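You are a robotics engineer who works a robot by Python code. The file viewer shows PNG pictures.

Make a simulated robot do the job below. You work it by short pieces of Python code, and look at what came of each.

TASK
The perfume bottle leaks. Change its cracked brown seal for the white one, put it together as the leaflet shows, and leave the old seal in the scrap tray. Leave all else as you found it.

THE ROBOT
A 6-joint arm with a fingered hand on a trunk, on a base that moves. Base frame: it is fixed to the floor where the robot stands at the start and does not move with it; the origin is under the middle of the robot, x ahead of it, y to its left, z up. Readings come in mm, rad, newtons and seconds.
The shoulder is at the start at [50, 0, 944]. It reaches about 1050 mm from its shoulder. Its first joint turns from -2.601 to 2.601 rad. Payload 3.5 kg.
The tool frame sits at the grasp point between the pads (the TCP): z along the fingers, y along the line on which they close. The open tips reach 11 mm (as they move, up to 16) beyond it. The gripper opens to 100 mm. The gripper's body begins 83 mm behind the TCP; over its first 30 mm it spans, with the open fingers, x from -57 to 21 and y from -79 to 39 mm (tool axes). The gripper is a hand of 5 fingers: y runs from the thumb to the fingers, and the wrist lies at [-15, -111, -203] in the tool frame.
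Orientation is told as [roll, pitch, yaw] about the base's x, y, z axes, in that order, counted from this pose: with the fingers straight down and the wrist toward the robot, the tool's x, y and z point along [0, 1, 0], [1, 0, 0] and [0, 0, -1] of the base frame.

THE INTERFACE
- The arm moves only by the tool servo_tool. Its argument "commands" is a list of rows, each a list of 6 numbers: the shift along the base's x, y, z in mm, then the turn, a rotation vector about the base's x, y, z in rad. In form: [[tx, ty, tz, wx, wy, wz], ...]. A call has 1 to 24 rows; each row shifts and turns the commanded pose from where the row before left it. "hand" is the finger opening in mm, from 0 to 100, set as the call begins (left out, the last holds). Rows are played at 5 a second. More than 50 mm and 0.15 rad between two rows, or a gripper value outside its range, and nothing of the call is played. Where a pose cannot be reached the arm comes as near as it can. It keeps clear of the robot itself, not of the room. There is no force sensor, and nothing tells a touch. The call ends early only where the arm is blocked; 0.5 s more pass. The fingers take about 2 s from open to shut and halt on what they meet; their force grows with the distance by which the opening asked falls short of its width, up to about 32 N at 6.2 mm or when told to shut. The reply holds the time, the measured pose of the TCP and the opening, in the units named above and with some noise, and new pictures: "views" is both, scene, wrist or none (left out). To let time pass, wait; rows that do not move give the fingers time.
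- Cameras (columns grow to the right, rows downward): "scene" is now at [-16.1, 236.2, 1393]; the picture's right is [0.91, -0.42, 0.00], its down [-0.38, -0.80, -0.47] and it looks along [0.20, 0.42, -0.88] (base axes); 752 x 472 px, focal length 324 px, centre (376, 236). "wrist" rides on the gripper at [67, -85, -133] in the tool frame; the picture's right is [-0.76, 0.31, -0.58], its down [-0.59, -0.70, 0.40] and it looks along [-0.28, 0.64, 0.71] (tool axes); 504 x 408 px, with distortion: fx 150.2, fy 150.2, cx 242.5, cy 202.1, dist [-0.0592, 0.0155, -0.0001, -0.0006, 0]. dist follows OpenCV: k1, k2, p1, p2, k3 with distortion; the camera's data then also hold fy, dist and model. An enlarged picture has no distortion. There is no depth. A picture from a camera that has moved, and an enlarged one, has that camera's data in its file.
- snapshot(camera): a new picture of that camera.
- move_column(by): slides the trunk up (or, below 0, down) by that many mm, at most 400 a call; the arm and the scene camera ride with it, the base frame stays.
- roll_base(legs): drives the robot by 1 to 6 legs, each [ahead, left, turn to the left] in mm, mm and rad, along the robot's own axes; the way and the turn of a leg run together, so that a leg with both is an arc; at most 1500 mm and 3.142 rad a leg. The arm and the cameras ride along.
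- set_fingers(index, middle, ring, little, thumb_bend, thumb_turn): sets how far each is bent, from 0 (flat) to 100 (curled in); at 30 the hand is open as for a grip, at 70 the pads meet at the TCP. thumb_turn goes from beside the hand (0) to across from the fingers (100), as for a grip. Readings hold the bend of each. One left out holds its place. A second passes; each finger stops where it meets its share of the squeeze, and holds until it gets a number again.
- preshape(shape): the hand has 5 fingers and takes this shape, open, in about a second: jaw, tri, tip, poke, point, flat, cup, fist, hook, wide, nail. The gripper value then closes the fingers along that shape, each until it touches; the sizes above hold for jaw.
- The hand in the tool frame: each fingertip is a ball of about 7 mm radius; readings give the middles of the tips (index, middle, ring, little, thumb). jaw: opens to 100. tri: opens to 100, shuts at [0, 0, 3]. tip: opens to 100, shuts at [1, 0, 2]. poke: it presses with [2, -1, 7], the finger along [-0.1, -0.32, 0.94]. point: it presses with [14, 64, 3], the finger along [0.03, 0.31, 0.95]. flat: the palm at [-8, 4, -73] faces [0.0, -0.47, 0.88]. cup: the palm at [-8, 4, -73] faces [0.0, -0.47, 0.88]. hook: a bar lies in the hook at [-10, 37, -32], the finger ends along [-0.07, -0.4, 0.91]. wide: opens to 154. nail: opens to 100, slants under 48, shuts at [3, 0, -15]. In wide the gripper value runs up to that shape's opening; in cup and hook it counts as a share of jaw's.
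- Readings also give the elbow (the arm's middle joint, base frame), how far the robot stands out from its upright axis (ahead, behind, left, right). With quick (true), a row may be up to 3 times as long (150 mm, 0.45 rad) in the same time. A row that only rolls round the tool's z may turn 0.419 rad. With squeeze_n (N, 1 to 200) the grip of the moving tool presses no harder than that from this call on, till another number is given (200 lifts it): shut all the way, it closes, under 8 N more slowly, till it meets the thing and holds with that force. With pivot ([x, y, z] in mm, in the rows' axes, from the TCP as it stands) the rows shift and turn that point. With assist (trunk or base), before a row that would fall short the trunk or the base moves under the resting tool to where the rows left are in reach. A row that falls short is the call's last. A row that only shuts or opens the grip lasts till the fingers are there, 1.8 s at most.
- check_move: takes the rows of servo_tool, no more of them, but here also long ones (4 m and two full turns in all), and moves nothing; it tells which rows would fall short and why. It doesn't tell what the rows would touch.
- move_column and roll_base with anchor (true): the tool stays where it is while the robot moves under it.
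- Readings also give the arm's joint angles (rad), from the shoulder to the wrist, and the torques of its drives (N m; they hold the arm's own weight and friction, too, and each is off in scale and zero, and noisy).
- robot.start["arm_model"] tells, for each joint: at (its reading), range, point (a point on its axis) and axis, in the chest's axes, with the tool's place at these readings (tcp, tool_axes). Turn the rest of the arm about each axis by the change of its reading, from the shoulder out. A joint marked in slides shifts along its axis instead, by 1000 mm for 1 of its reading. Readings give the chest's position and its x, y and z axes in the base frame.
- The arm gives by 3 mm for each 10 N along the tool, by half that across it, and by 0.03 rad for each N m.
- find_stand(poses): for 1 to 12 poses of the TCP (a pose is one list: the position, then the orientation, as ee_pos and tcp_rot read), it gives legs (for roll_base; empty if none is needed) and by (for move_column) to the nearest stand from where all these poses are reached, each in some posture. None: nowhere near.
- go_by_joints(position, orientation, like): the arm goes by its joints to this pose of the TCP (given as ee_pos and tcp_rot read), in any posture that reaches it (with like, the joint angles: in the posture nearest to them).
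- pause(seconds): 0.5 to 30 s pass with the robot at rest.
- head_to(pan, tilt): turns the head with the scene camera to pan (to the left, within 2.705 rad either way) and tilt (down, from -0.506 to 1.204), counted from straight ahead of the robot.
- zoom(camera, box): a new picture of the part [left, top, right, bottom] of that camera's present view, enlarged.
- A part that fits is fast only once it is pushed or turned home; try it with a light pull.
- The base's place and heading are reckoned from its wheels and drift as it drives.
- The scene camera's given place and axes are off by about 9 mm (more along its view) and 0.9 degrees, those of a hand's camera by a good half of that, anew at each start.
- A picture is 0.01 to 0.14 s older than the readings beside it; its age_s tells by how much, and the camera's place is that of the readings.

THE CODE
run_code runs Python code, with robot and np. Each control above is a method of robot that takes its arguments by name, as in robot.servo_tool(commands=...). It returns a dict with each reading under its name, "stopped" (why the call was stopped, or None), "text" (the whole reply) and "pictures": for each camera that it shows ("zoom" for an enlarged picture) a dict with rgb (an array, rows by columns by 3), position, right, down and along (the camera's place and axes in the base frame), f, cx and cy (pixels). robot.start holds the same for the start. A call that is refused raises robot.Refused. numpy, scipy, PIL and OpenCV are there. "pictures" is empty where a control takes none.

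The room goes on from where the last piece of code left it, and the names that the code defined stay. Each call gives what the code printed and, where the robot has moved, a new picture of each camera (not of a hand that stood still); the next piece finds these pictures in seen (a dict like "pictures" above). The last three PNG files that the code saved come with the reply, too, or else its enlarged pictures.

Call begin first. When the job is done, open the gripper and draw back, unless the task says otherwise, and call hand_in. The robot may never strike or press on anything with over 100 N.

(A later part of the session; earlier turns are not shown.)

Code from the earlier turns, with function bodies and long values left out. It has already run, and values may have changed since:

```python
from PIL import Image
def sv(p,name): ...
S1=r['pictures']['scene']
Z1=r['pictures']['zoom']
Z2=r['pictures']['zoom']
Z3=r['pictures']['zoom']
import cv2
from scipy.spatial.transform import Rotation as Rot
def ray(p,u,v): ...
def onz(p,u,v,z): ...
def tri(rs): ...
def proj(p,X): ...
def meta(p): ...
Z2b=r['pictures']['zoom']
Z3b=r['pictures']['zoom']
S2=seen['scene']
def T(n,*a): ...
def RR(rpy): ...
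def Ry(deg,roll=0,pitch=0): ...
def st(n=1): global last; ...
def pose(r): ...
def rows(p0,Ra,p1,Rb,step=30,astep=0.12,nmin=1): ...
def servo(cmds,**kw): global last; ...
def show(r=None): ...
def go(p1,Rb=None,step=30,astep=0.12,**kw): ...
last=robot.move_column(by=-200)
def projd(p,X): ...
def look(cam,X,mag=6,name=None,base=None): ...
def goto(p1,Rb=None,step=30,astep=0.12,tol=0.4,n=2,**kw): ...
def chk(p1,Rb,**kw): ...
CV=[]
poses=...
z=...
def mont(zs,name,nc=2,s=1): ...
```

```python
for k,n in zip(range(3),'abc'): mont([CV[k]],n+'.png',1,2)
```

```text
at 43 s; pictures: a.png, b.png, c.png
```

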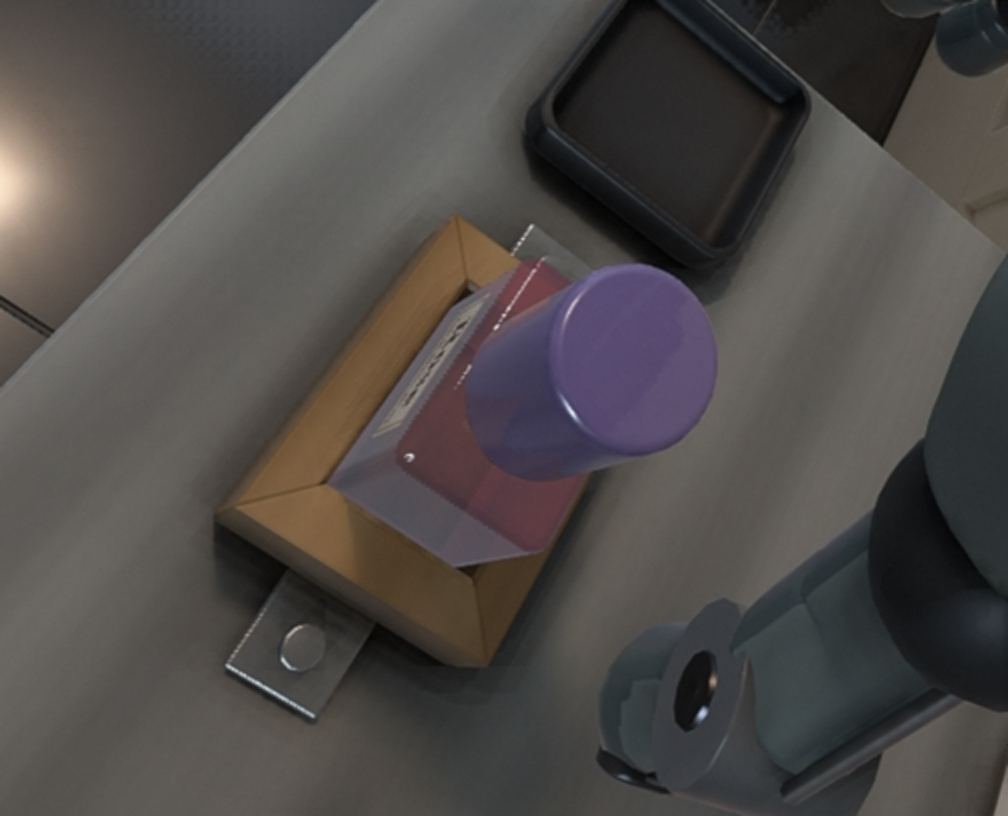

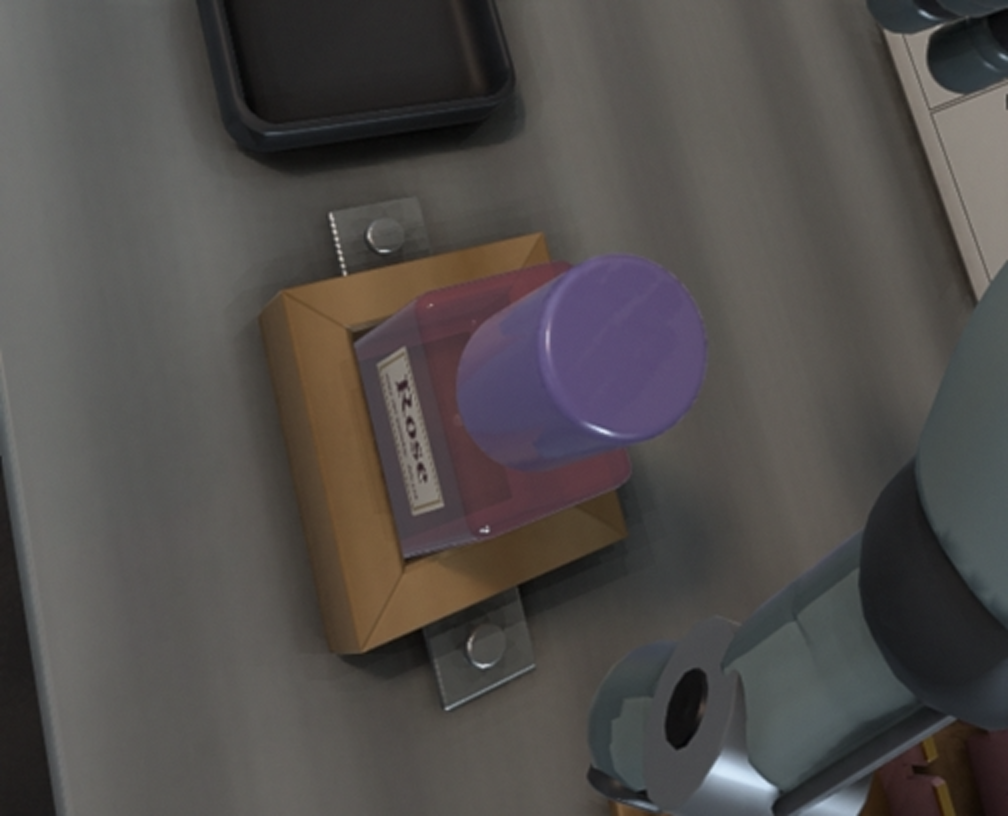

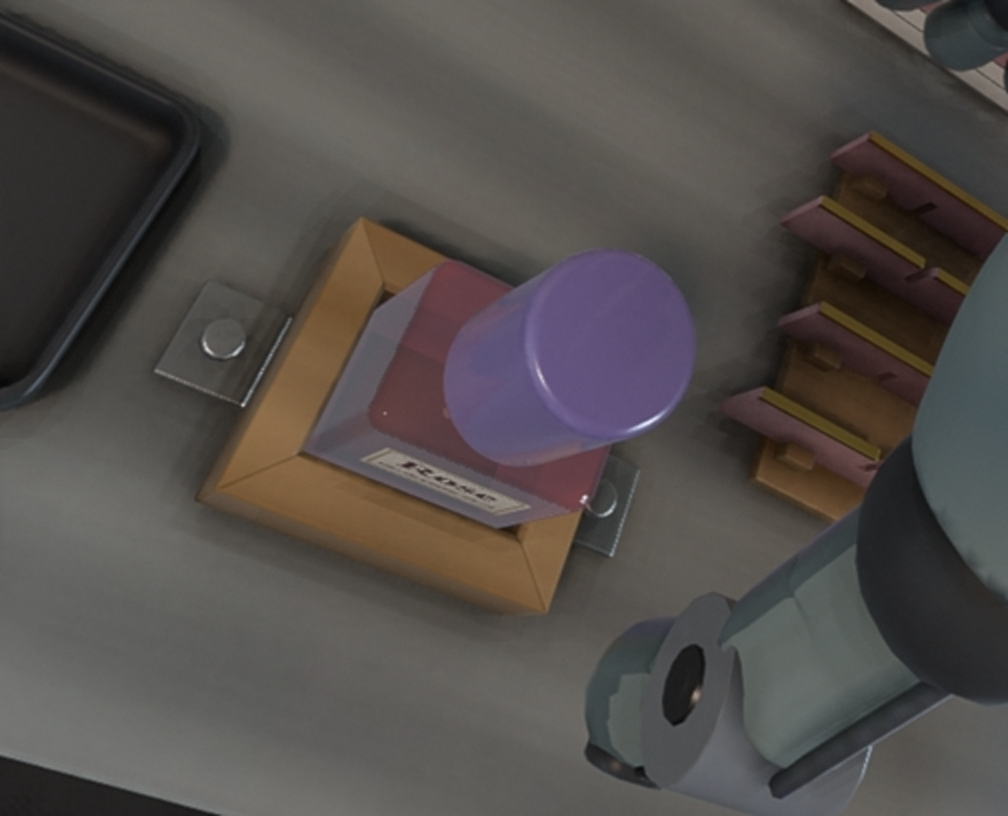

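```python
for k,n in zip(range(3,6),'def'): mont([CV[k]],n+'.png',1,2)
```

```text
at 43 s; pictures: d.png, e.png, f.png
```

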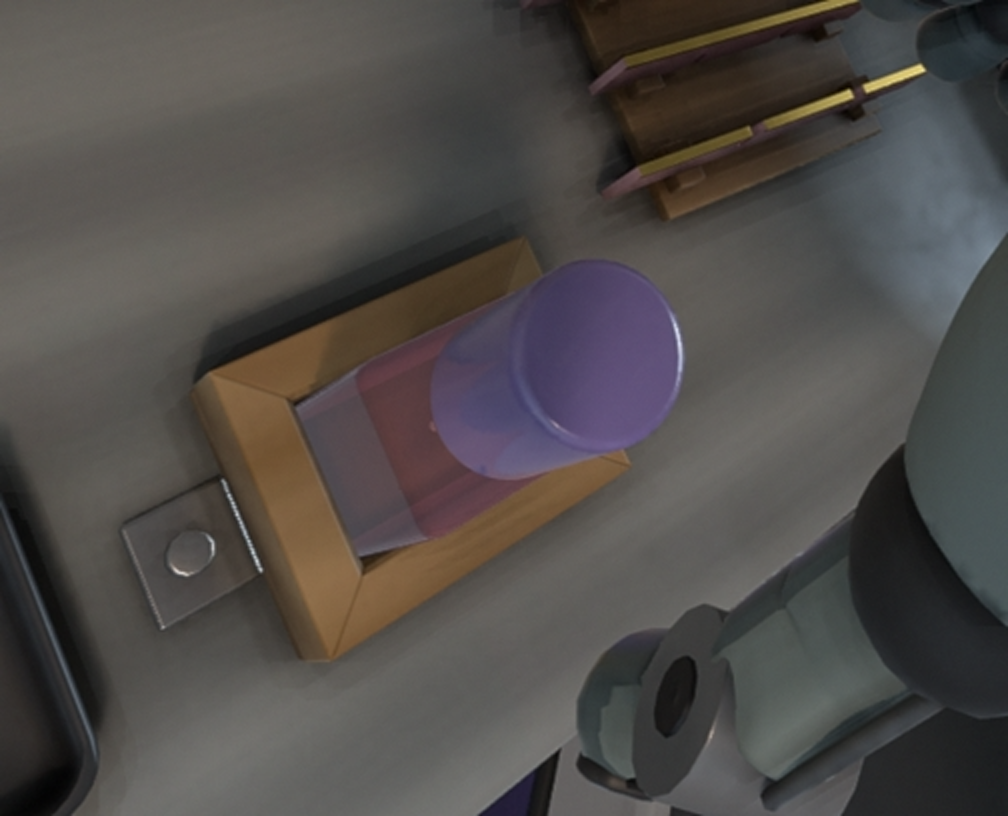

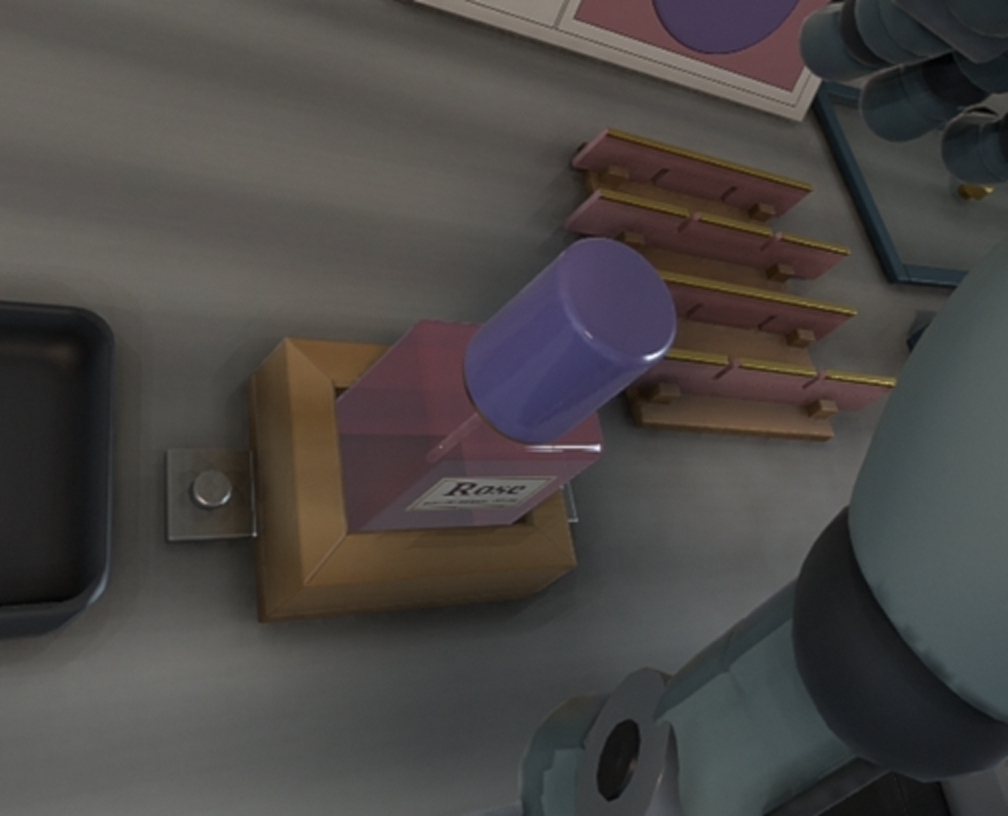

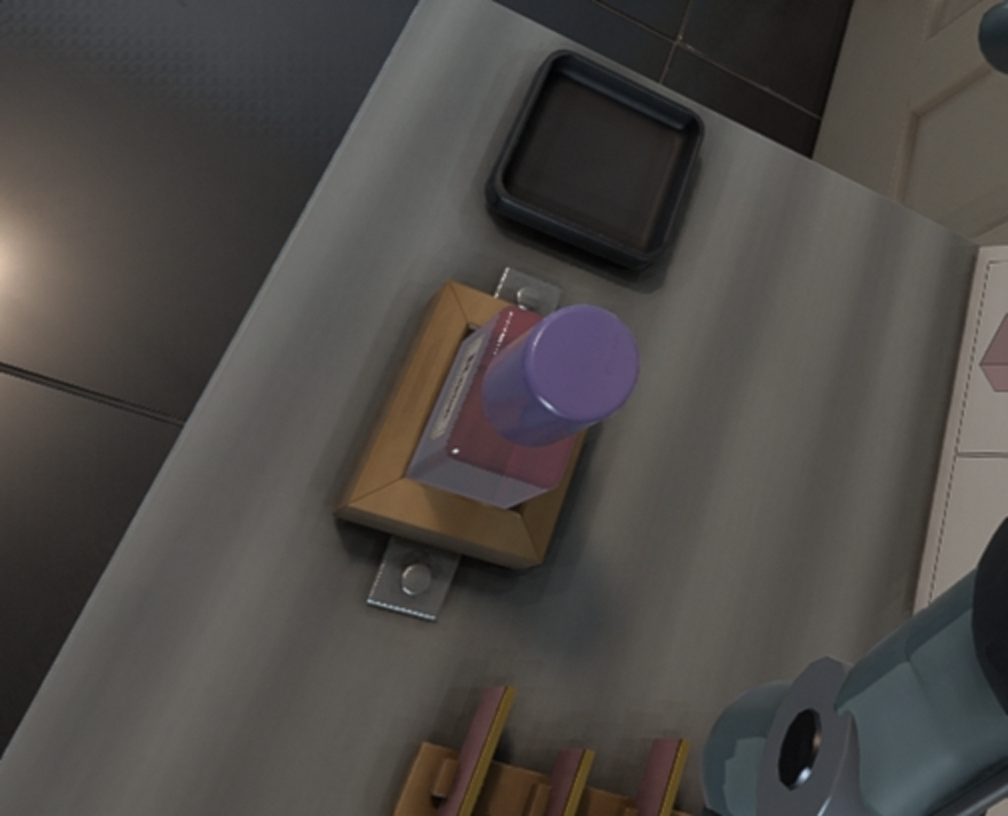

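```python
from scipy.optimize import least_squares
for z in (Z1,Z2,Z3,Z2b,Z3b,S1,S2): z['cam']='scene'
OBS=[]
def add(z,s,d):
    for k,(u,v) in d.items(): OBS.append((z,k,u/s,v/s))
add(CV[0],2,dict(FL=(457,216),FR=(232,506),BR=(487,666),sR=(304,646),pRf=(227,666),pRb=(315,717),pLf=(531,225),cap=(637,358),iFR=(326,483),iBR=(473,578),iFL=(467,283)))
add(CV[1],2,dict(FL=(282,291),FR=(362,652),BL=(542,233),BR=(627,535),sL=(386,235),sR=(487,645),pLf=(330,212),pLb=(416,197),pRf=(446,709),pRb=(535,666),cap=(627,347),iFL=(349,329),iFR=(405,569)))
add(CV[2],2,dict(BL=(362,217),FL=(215,487),FR=(546,612),sL=(225,338),pLf=(156,371),pLb=(210,281),pRf=(612,555),cap=(613,343),iFL=(302,453),iBL=(384,288),iFR=(520,540)))
add(CV[3],2,dict(BL=(211,373),FL=(332,659),BR=(525,237),FR=(630,463),sL=(192,552),pLb=(123,527),pLf=(162,627),cap=(601,354),iBL=(293,402),iFL=(362,572)))
add(CV[4],2,dict(BL=(287,338),FL=(304,585),FR=(577,565),sL=(212,488),pLb=(167,450),pLf=(168,540),pRf=(577,520),cap=(619,299),iFL=(348,533)))
add(CV[5],2,dict(FL=(452,281),FR=(344,505),BR=(541,563),sR=(416,578),pRf=(368,602),pRb=(435,618),pLf=(506,268),cap=(584,362),iFR=(404,476),iBR=(522,514)))
add(Z3,1,dict(FL=(341,359),FR=(545,378),BR=(586,243),sR=(603,343),pRf=(626,375),pRb=(636,326),pLf=(319,343),cap=(420,151)))
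add(Z3b,1,dict(FL=(349,424),FR=(511,441),BR=(541,321),sR=(553,402),pRf=(571,429),pRb=(577,385),pLf=(327,402),cap=(418,281)))
DEL={'wrist':np.zeros(6),'scene':np.zeros(6)}
def cor(z,d=None):
    d=DEL[z['cam']] if d is None else d
    M=np.array([z['right'],z['down'],z['along']],float).T
    U,_,Vt=np.linalg.svd(M);M=U@Vt
    M2=M@Rot.from_rotvec(d[3:]).as_matrix()
    q=dict(z); q['position']=np.array(z['position'])+M@d[:3]; q['right'],q['down'],q['along']=M2.T
    return q
PT={}
def bundle(verbose=True,psig=0.3):
    names=sorted({o[1] for o in OBS})
    names=[n for n in names if sum(o[1]==n for o in OBS)>1]
    obs=[o for o in OBS if o[1] in names]
    views=[]
    for o in obs:
        if not any(o[0] is v for v in views): views.append(o[0])
    vi=[[i for i,v in enumerate(views) if v is o[0]][0] for o in obs]
    X0=np.array([tri([ray(cor(o[0]),o[2],o[3]) for o in obs if o[1]==n])[0] for n in names])
    def f(x):
        D={'wrist':x[:6],'scene':x[6:12]}; X=x[12:12+3*len(names)].reshape(-1,3); V=x[12+3*len(names):].reshape(-1,6)
        C=[cor(v,D[v['cam']]+V[i]) for i,v in enumerate(views)]
        e=[(proj(C[i],X[names.index(o[1])])-o[2:])/0.8 for i,o in zip(vi,obs)]
        return np.r_[np.ravel(e),x[:3]/4,x[3:6]/0.007,x[6:9]/7,x[9:12]/0.012,(V[:,:3]/psig).ravel(),(V[:,3:]/0.0007).ravel()]
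    x0=np.r_[DEL['wrist'],DEL['scene'],X0.ravel(),np.zeros(6*len(views))]
    s=least_squares(f,x0,x_scale='jac',loss='soft_l1',f_scale=2)
    DEL['wrist']=s.x[:6];DEL['scene']=s.x[6:12]
    for i,n in enumerate(names): PT[n]=s.x[12+3*i:15+3*i]
    e=s.fun[:2*len(obs)].reshape(-1,2)*0.8
    cov=np.linalg.inv(s.jac.T@s.jac); sd=np.sqrt(np.diag(cov))
    print('rms',np.sqrt((e**2).mean()))
    for c,k in (('wrist',0),('scene',6)): print(c,s.x[k:k+3],np.degrees(s.x[k+3:k+6]),'sd',sd[k:k+3],np.degrees(sd[k+3:k+6]))
    if verbose:
        for i,n in enumerate(names): print(n,PT[n],sd[12+3*i:15+3*i])
        print(s.x[12+3*len(names):].reshape(-1,6)*[1,1,1,57,57,57])
    for o,i,q in zip(obs,vi,e):
        if np.linalg.norm(q)>2.5: print('big',i,o[1],q)
bundle()
```

```text
rms 0.5064200683867874
wrist [-0.49 -2.57  3.98] [-0.29 -0.1  -0.27] sd [1.19 1.03 1.96] [0.18 0.16 0.23]
scene [4.75 7.15 4.49] [ 0.23 -0.38 -0.48] sd [3.3  3.02 4.15] [0.19 0.24 0.27]
BL [426.9  543.31 803.03] [0.49 0.4  1.82]
BR [442.44 464.84 803.13] [0.42 0.4  1.8 ]
FL [362.39 530.64 803.05] [0.37 0.38 1.71]
FR [377.55 452.21 803.62] [0.39 0.38 1.76]
cap [402.2  497.69 890.95] [0.26 0.27 1.72]
iBL [416.08 528.6  804.05] [0.55 0.51 2.47]
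iBR [435.48 484.01 768.91] [ 5.78  6.26 24.43]
iFL [376.74 520.88 803.07] [0.34 0.34 1.74]
iFR [387.21 467.04 804.15] [0.38 0.34 1.91]
pLb [401.97 560.5  778.67] [0.49 0.43 1.83]
pLf [379.26 556.09 779.08] [0.43 0.42 1.75]
pRb [425.2  439.17 780.67] [0.54 0.45 1.97]
pRf [403.36 434.51 778.39] [0.44 0.41 1.83]
sL [392.35 548.98 782.4 ] [0.44 0.4  1.81]
sR [411.93 446.65 783.53] [0.5  0.41 1.95]
[[-0.13  0.13  0.01 -0.01 -0.01  0.  ]
 [ 0.29 -0.14  0.16  0.01  0.03 -0.  ]
 [-0.05  0.37 -0.24 -0.04 -0.02 -0.02]
 [ 0.31 -0.04  0.01 -0.    0.03 -0.  ]
 [-0.36 -0.2   0.05  0.02 -0.03  0.02]
 [-0.06 -0.1   0.01  0.02 -0.    0.01]
 [ 0.06  0.1   0.01 -0.02  0.01 -0.01]
 [-0.05 -0.09 -0.01  0.02 -0.01  0.01]]
at 43 s; pictures: none, as the robot has not moved
```

```python
go([402,497,1000],Ry(95)); st(); show()
ZZ=[]
def hand(g,n=3,**kw):
    global last
    last=robot.servo_tool(commands=[[0,0,0,0,0,0]]*n,hand=g,**kw); return last
FT={}
for sh in ('tri','tip','nail'):
    last=robot.preshape(shape=sh); print(sh)
    for g in (60,45,32,22,16,10,0):
        hand(g,5); print(g,last['finger_gap'],last['fingertips'],last['bend']); FT[sh,g]=last['fingertips']
        if g==16:
            p,R=pose(last)
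            ZZ.append(look('wrist',p,4)); ZZ.append(look('scene',p+[0,0,15],6))
mont(ZZ[0::2],'a.png',3); mont(ZZ[1::2],'b.png',2)
```

```text
pos [401.6, 497.6, 999.7] rot [ 0.06  0.23 94.94] gap 99.7 q [-0.798, 1.943, 0.0, 0.099, 0.473, -1.496, -0.787] chest 993.5
tri
60 60.1 [[9.3, 36.8, 4.0], [-9.5, 36.5, 4.1], [-23.8, -16.6, -41.7], [-32.7, -16.4, -48.1], [-0.2, -38.8, 3.8]] [46.0, 46.0, 94.0, 96.0, 46.0, 99.0]
45 44.9 [[7.9, 28.6, 4.5], [-7.7, 29.5, 4.4], [-23.8, -16.6, -41.7], [-34.8, -16.0, -48.7], [0.8, -31.1, 3.1]] [52.0, 52.0, 94.0, 96.0, 52.0, 100.0]
32 30.7 [[7.6, 22.0, 4.2], [-8.8, 23.0, 4.1], [-23.8, -16.6, -41.7], [-33.0, -15.8, -49.0], [0.1, -24.4, 3.4]] [57.0, 57.0, 93.0, 96.0, 58.0, 100.0]
22 22.7 [[8.6, 17.9, 3.1], [-9.0, 18.0, 4.3], [-23.2, -16.4, -41.6], [-34.1, -16.4, -49.2], [-0.1, -19.5, 3.9]] [63.0, 61.0, 94.0, 96.0, 61.0, 100.0]
16 15.0 [[7.8, 15.2, 3.5], [-9.7, 14.7, 3.7], [-23.5, -16.9, -39.4], [-33.4, -15.9, -47.6], [-0.3, -15.4, 2.6]] [63.0, 64.0, 93.0, 96.0, 64.0, 100.0]
10 9.1 [[8.4, 11.5, 3.2], [-9.3, 12.1, 3.8], [-24.7, -16.7, -41.8], [-33.4, -15.9, -47.6], [0.3, -11.9, 3.5]] [66.0, 66.0, 94.0, 96.0, 66.0, 100.0]
0 0.0 [[10.1, 2.9, 1.4], [-7.5, -0.2, 2.3], [-22.9, -19.0, -50.4], [-32.3, -16.6, -57.5], [0.9, -1.6, 1.9]] [72.0, 73.0, 99.0, 100.0, 71.0, 100.0]
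tip
60 59.9 [[0.2, 36.6, 5.0], [-8.9, -11.5, -32.2], [-23.3, -16.8, -41.5], [-33.7, -15.4, -49.7], [0.8, -37.6, 2.9]] [45.0, 91.0, 94.0, 96.0, 46.0, 100.0]
45 43.7 [[0.2, 28.8, 3.4], [-9.2, -11.2, -32.2], [-23.3, -16.8, -41.5], [-33.7, -15.4, -49.7], [0.5, -30.3, 2.5]] [51.0, 91.0, 94.0, 96.0, 52.0, 100.0]
32 34.0 [[-0.4, 22.7, 3.6], [-9.5, -12.1, -31.6], [-23.3, -16.1, -40.2], [-33.3, -15.0, -47.2], [0.0, -23.9, 3.2]] [56.0, 91.0, 93.0, 95.0, 57.0, 100.0]
22 20.2 [[1.3, 18.0, 4.2], [-8.8, -11.2, -32.9], [-23.1, -16.2, -40.6], [-33.0, -16.2, -49.1], [-0.3, -19.1, 3.8]] [59.0, 91.0, 94.0, 96.0, 62.0, 100.0]
16 21.0 [[1.1, 14.9, 2.8], [-8.5, -11.8, -31.7], [-24.1, -16.0, -40.7], [-34.3, -16.1, -49.1], [0.2, -16.1, 3.1]] [64.0, 91.0, 93.0, 96.0, 64.0, 100.0]
10 9.1 [[1.2, 12.4, 2.7], [-9.7, -11.5, -33.1], [-23.4, -16.6, -42.0], [-33.2, -14.9, -49.5], [0.8, -12.7, 3.4]] [66.0, 91.0, 94.0, 96.0, 66.0, 100.0]
0 0.0 [[1.9, 0.5, -2.0], [-8.8, -10.8, -35.6], [-23.1, -18.0, -46.6], [-32.3, -16.3, -53.0], [-1.1, -5.5, 3.4]] [74.0, 92.0, 97.0, 99.0, 70.0, 100.0]
nail
60 59.8 [[0.4, 36.4, -5.5], [-9.3, -11.8, -33.3], [-23.2, -16.4, -41.6], [-32.4, -15.3, -49.2], [0.3, -37.8, -5.7]] [50.0, 91.0, 94.0, 96.0, 37.0, 100.0]
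45 45.3 [[0.9, 30.3, -14.1], [-9.3, -11.8, -33.3], [-23.2, -16.4, -41.6], [-32.4, -15.3, -49.2], [1.6, -29.9, -12.2]] [61.0, 91.0, 94.0, 96.0, 42.0, 100.0]
32 32.0 [[1.8, 23.3, -14.3], [-9.3, -11.8, -33.3], [-23.2, -16.4, -41.6], [-32.4, -15.3, -49.2], [2.3, -23.8, -14.8]] [69.0, 91.0, 94.0, 96.0, 47.0, 100.0]
22 22.8 [[2.9, 18.0, -14.0], [-9.1, -11.4, -33.7], [-24.8, -16.5, -41.1], [-32.4, -15.3, -49.2], [2.0, -18.7, -15.0]] [72.0, 91.0, 94.0, 96.0, 48.0, 100.0]
16 15.3 [[2.8, 14.5, -14.0], [-9.6, -12.1, -32.1], [-24.4, -17.2, -40.0], [-33.1, -14.7, -48.4], [2.9, -16.0, -14.7]] [73.0, 91.0, 93.0, 96.0, 48.0, 100.0]
10 9.4 [[4.8, 12.1, -14.8], [-9.1, -10.7, -32.5], [-24.4, -17.2, -40.0], [-33.1, -15.2, -47.8], [2.4, -13.4, -15.2]] [75.0, 91.0, 93.0, 96.0, 48.0, 100.0]
0 0.2 [[5.1, 2.8, -17.7], [-9.2, -15.1, -41.7], [-22.6, -18.8, -48.8], [-31.0, -17.8, -57.5], [2.3, -4.8, -16.7]] [80.0, 97.0, 98.0, 100.0, 99.0, 100.0]
at 85 s; pictures: scene, wrist, a.png, b.png
```

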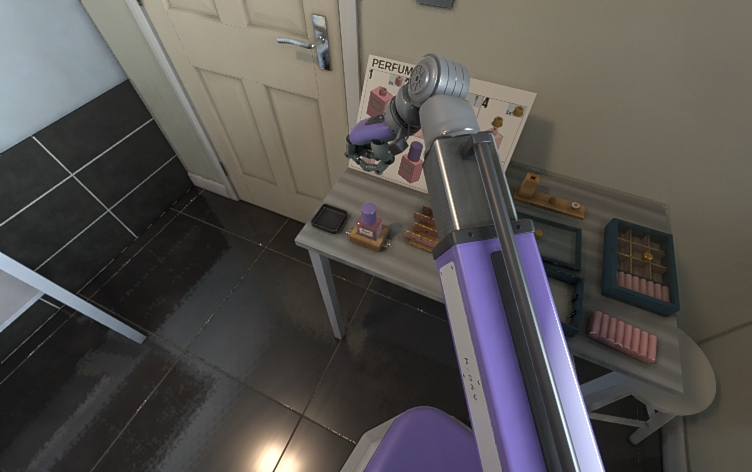

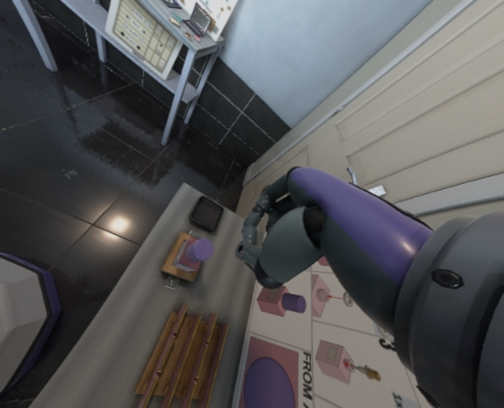

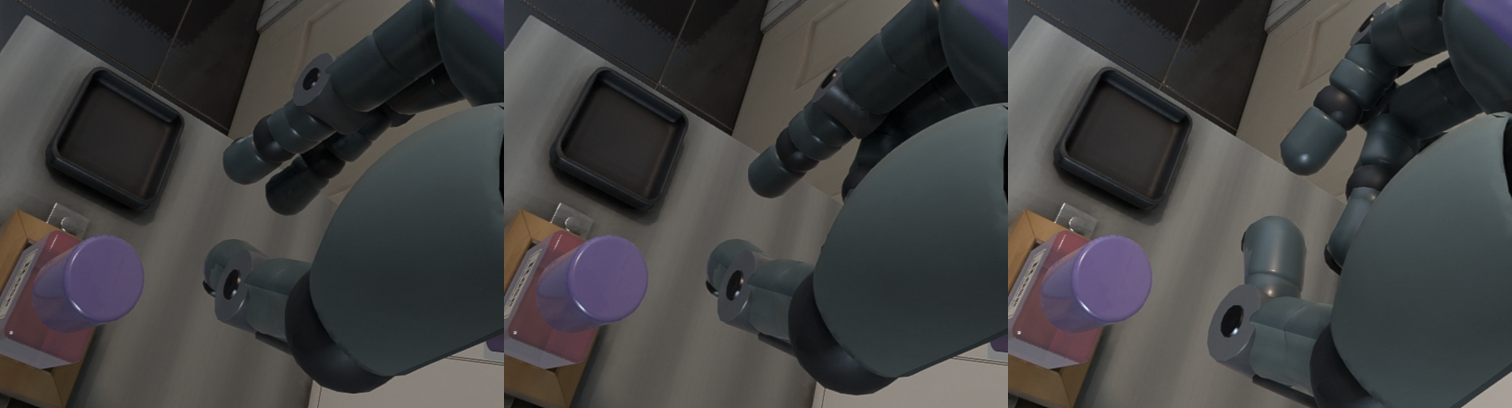

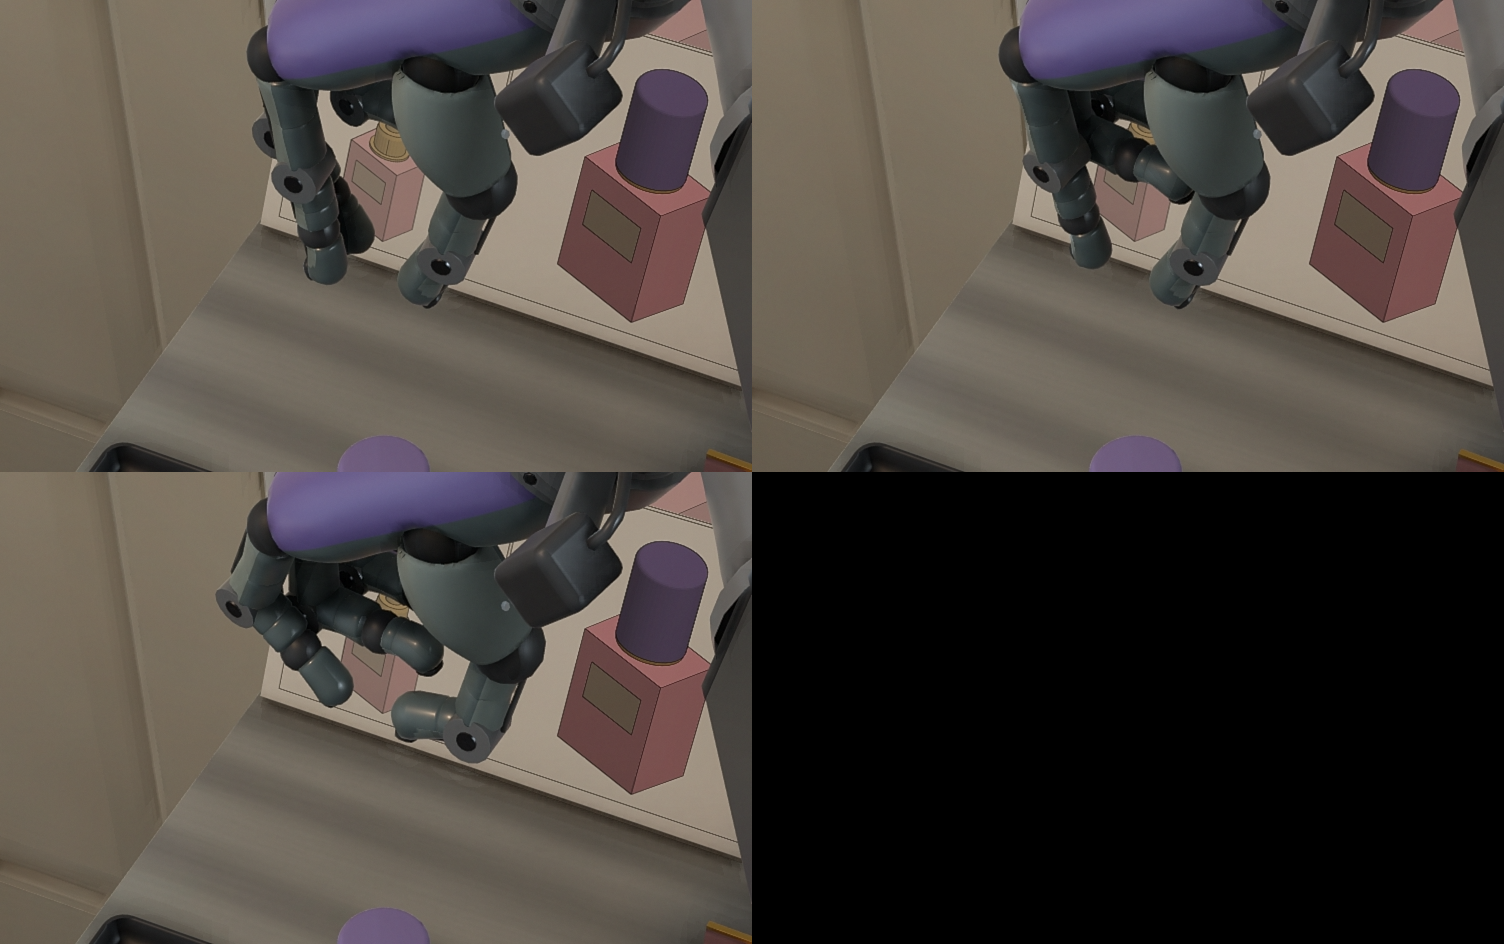

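```python
def canvas(z,s=2): return cv2.resize(np.asarray(z['rgb']).astype('uint8'),None,fx=s,fy=s,interpolation=cv2.INTER_CUBIC)
def dpt(im,z,X,s=2,c=(0,255,0),r=None):
    q=cor(z); u=proj(q,X)*s-0.5
    cv2.circle(im,tuple(int(round(a*16)) for a in u),24,c,-1,cv2.LINE_AA,4)
    if r: cv2.circle(im,tuple(int(round(a*16)) for a in u),int(16*s*r*q['f']/((np.array(X)-q['position'])@q['along'])),c,1,cv2.LINE_AA,4)
def dcirc(im,z,X,r,s=2,c=(0,255,0),ax=(0,0,1)):
    q=cor(z); ax=np.array(ax,float);ax/=np.linalg.norm(ax); a=np.cross(ax,[0,1,0.01]);a/=np.linalg.norm(a);b=np.cross(ax,a)
    for t in np.linspace(0,2*np.pi,40,endpoint=False):
        u=proj(q,np.array(X)+r*(a*np.cos(t)+b*np.sin(t)))*s-0.5
        cv2.circle(im,tuple(int(round(k*16)) for k in u),14,c,-1,cv2.LINE_AA,4)
def tips(r=None):
    r=r or last; p,R=pose(r); return p+np.array(r['fingertips'])@R.T
def both(X,mw=6,ms=6):
    return look('wrist',X,mw),look('scene',X,ms)
hand(50); last=robot.preshape(shape='tri'); hand(32,6); st(); print(last['fingertips']); st(); print(last['fingertips'])
p,R=pose(last); w,s_=both(p)
for z,n in ((w,'a.png'),(s_,'b.png')):
    im=canvas(z)
    for k in (0,1,4): dpt(im,z,tips()[k],r=7)
    dcirc(im,z,PT['cap'],15.5)
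    Image.fromarray(im).save(n)
TA=(w,s_,last)
```

```text
[[8.9, 23.0, 4.3], [-9.4, 22.5, 3.6], [-23.3, -16.6, -40.2], [-32.9, -15.6, -48.8], [-0.4, -24.1, 1.9]]
[[8.9, 23.0, 4.3], [-9.4, 22.5, 3.6], [-23.3, -16.6, -40.2], [-32.9, -15.6, -48.8], [-0.4, -24.1, 1.9]]
at 91 s; pictures: scene, wrist, a.png, b.png
```

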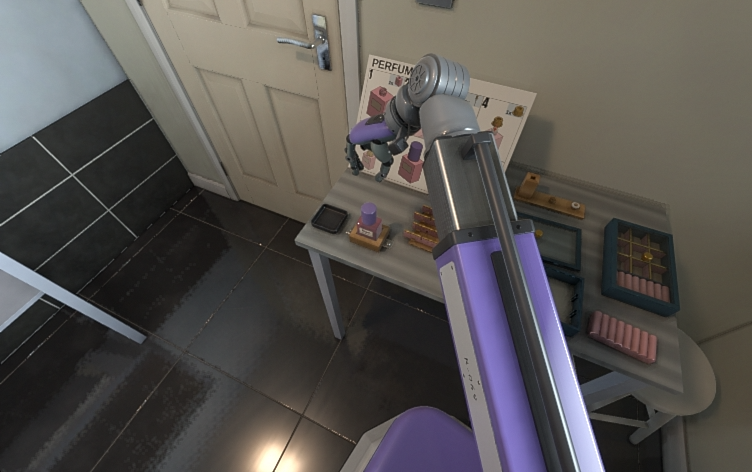

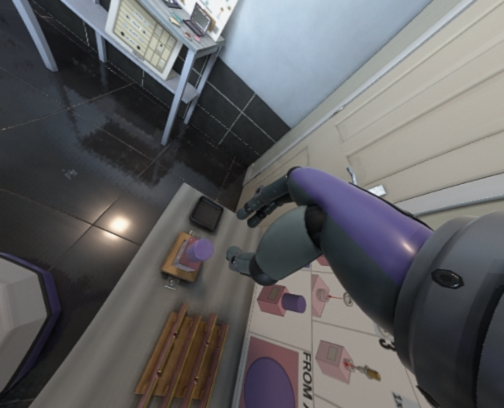

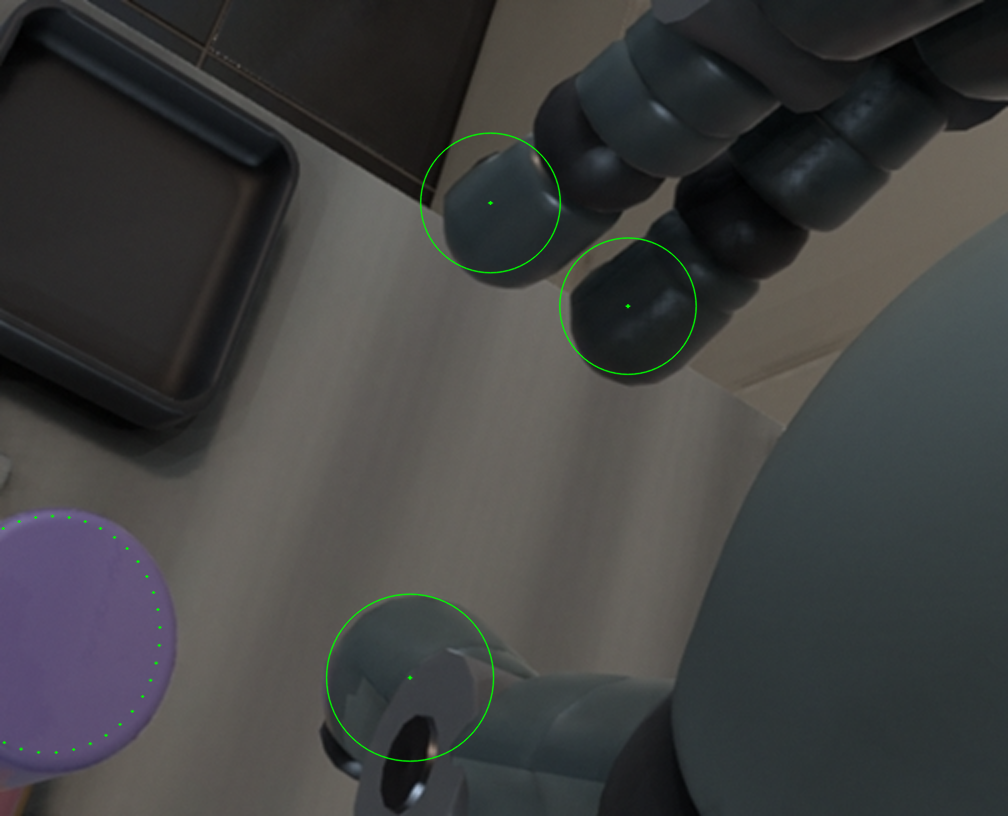

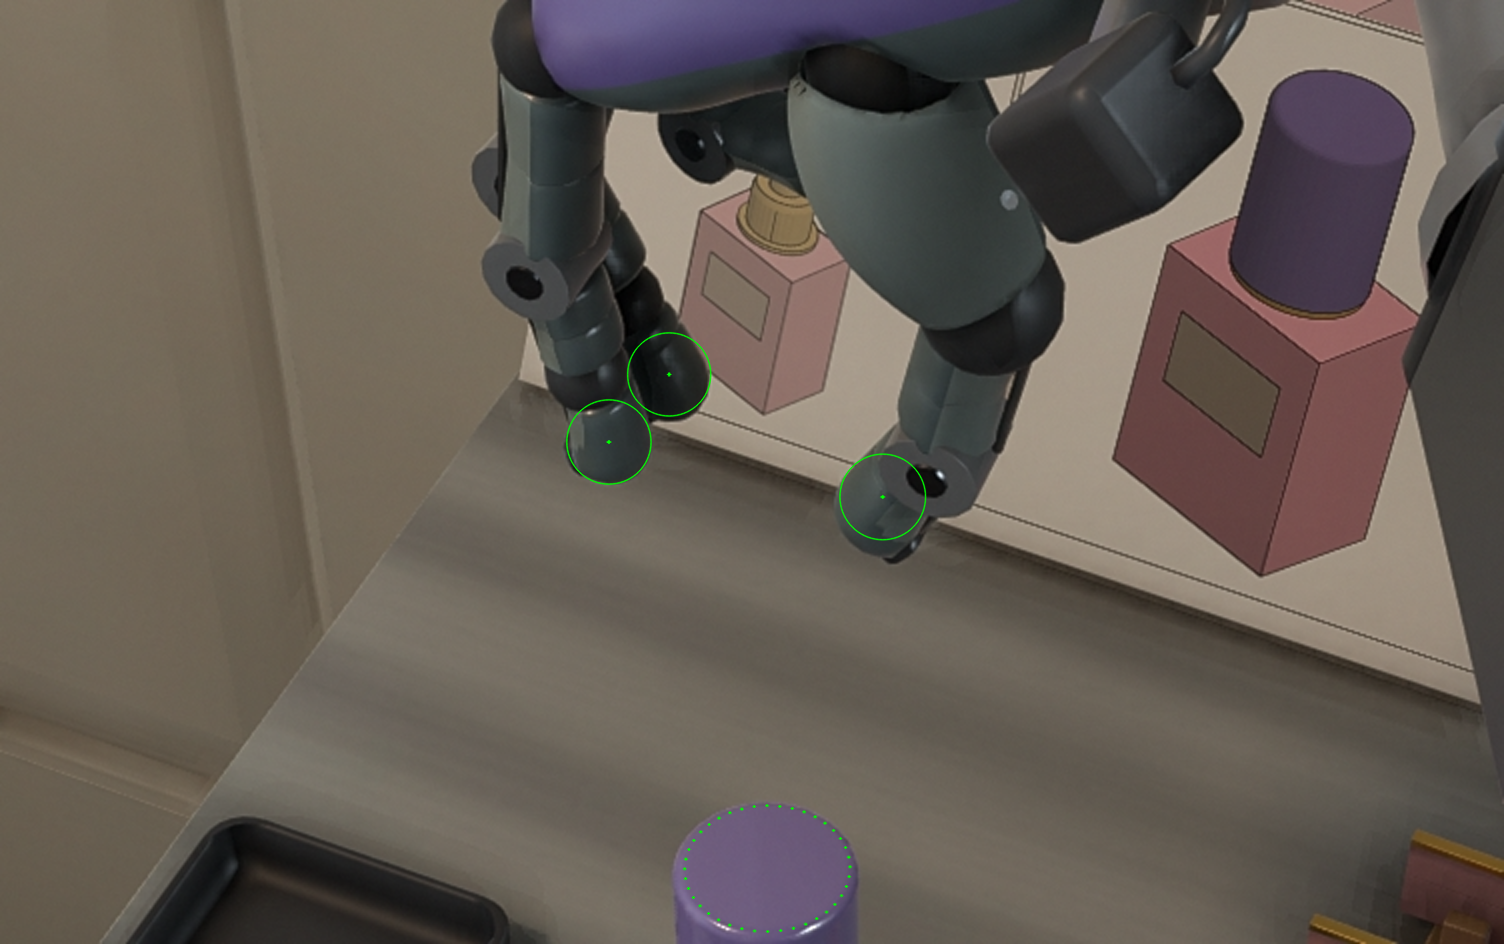

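```python
def T(n,*a):
    x,e=tri([ray(cor(q[0]),q[1],q[2]) for q in a]); print(n,x,np.round(e,1)); return x
def Zp(n,z,u,v,h):
    x=onz(cor(z),u,v,h); print(n,x); return x
T('seal',(Z2,488,261),(Z2b,364,367))
T('peg',(Z2,359,245),(Z2b,258,356))
T('post hole',(Z2,217,149),(Z2b,139,286))
Zp('stand FR bot',Z2,549,334,777);Zp('stand FL bot',Z2,141,304,777)
Zp('table back L',Z2,260,125,777);Zp('table back R',Z2,740,160,777)
T('leaf TL',(S1,254,65),(S2,279,151))
T('leaf TR',(S1,428,77),(S2,417,164))
Zp('leaf BR',S1,413,202,777);Zp('leaf BL',S1,261,186,777)
Zp('tray',Z3,190,290,779)
Zp('tFL',S1,217,276,777);Zp('tFR',S1,618,320,777)
T('switch',(S1,327,7),(S2,337,110))
r=robot.head_to(pan=0.1,tilt=0.8); 
```

```text
seal [786.57 104.72 798.37] [0.4 0.4]
peg [769.12 161.13 806.91] [0.5 0.5]
post hole [760.3  230.09 849.25] [0.3 0.3]
stand FR bot [772.16  71.26 777.  ]
stand FL bot [735.57 248.28 777.  ]
table back L [880.91 218.71 777.  ]
table back R [925.46  -6.63 777.  ]
leaf TL [ 715.47  719.45 1044.53] [0.7 0.7]
leaf TR [ 784.38  306.79 1045.01] [0.2 0.2]
leaf BR [646.89 283.31 777.  ]
leaf BL [576.87 703.63 777.  ]
tray [387.66 619.77 779.  ]
tFL [287.09 645.64 777.  ]
tFR [ 448.07 -194.87  777.  ]
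switch [ 819.81  561.11 1149.27] [0.6 0.6]
at 92 s; pictures: scene, wrist
```

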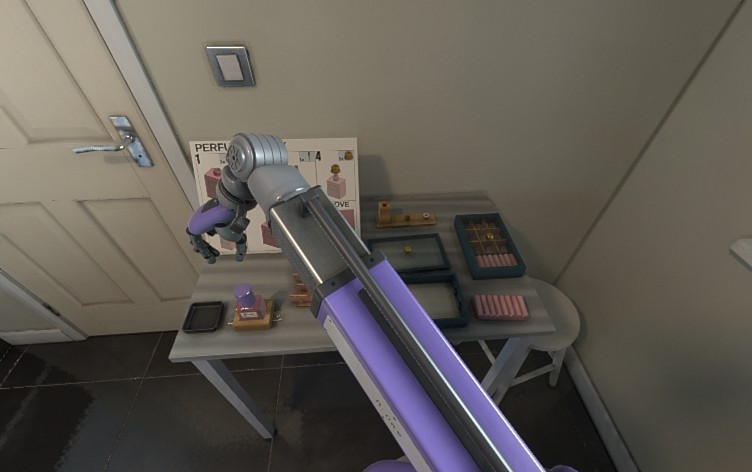

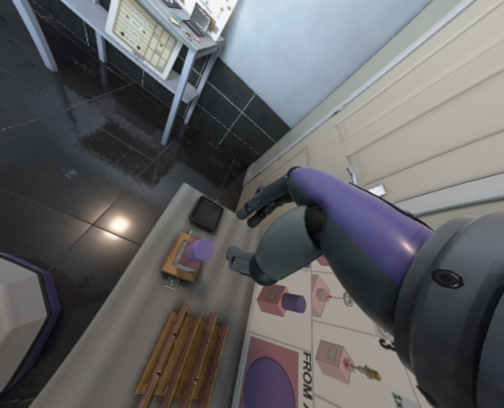

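```python
last=robot.preshape(shape='tip'); hand(40)
go([600,200,1000],Ry(60)); 
RV=[]
for p1,Rb in (([750,195,920],Ry(65)),([775,125,900],Ry(80)),([770,130,900],Ry(10)),([760,110,900],Ry(-25))):
    t=chk(p1,Rb)
    if not t.startswith('every'): print('skip',t); continue
    go(p1,Rb); st(); st(); show()
    RV.append((look('wrist',[762,225,830],5),look('wrist',[782,125,800],5)))
    if len(RV)==1: RS=look('scene',[770,170,830],6,'c.png')
mont([a for b in RV[:2] for a in b],'a.png',2,1.5);mont([a for b in RV[2:] for a in b],'b.png',2,1.5)
```

```text
pos [751.6, 195.9, 920.1] rot [ 0.   -0.11 65.15] gap 39.2 q [-0.129, 1.761, 0.0, 0.206, 0.545, -1.403, -1.002] chest 993.4
skip would fall short: row 2 (row 2: the arm would meet the robot's body; short by 24.0 mm and 0.087 rad; the last pose is in reach with the trunk moved by 50.0 mm; with assist the robot looks for a place from which the rows are in reach)
fingertips at the last pose, as now bent (base frame): [[781.0, 150.0, 895.0], [784.0, 112.0, 931.0], [796.0, 104.0, 939.0], [806.0, 103.0, 947.0], [772.0, 97.0, 896.0]]
pos [771.8, 128.8, 898.4] rot [0.06 0.06 9.85] gap 39.2 q [-0.152, 1.745, 0.0, 0.152, 0.014, -1.1, -0.019] chest 993.4
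pos [758.5, 110.6, 902.3] rot [ -0.46  -0.11 -25.04] gap 39.2 q [-0.236, 1.749, 0.0, 0.148, -0.41, -1.244, 0.702] chest 993.4
at 108 s; pictures: scene, wrist, c.png, a.png, b.png
```

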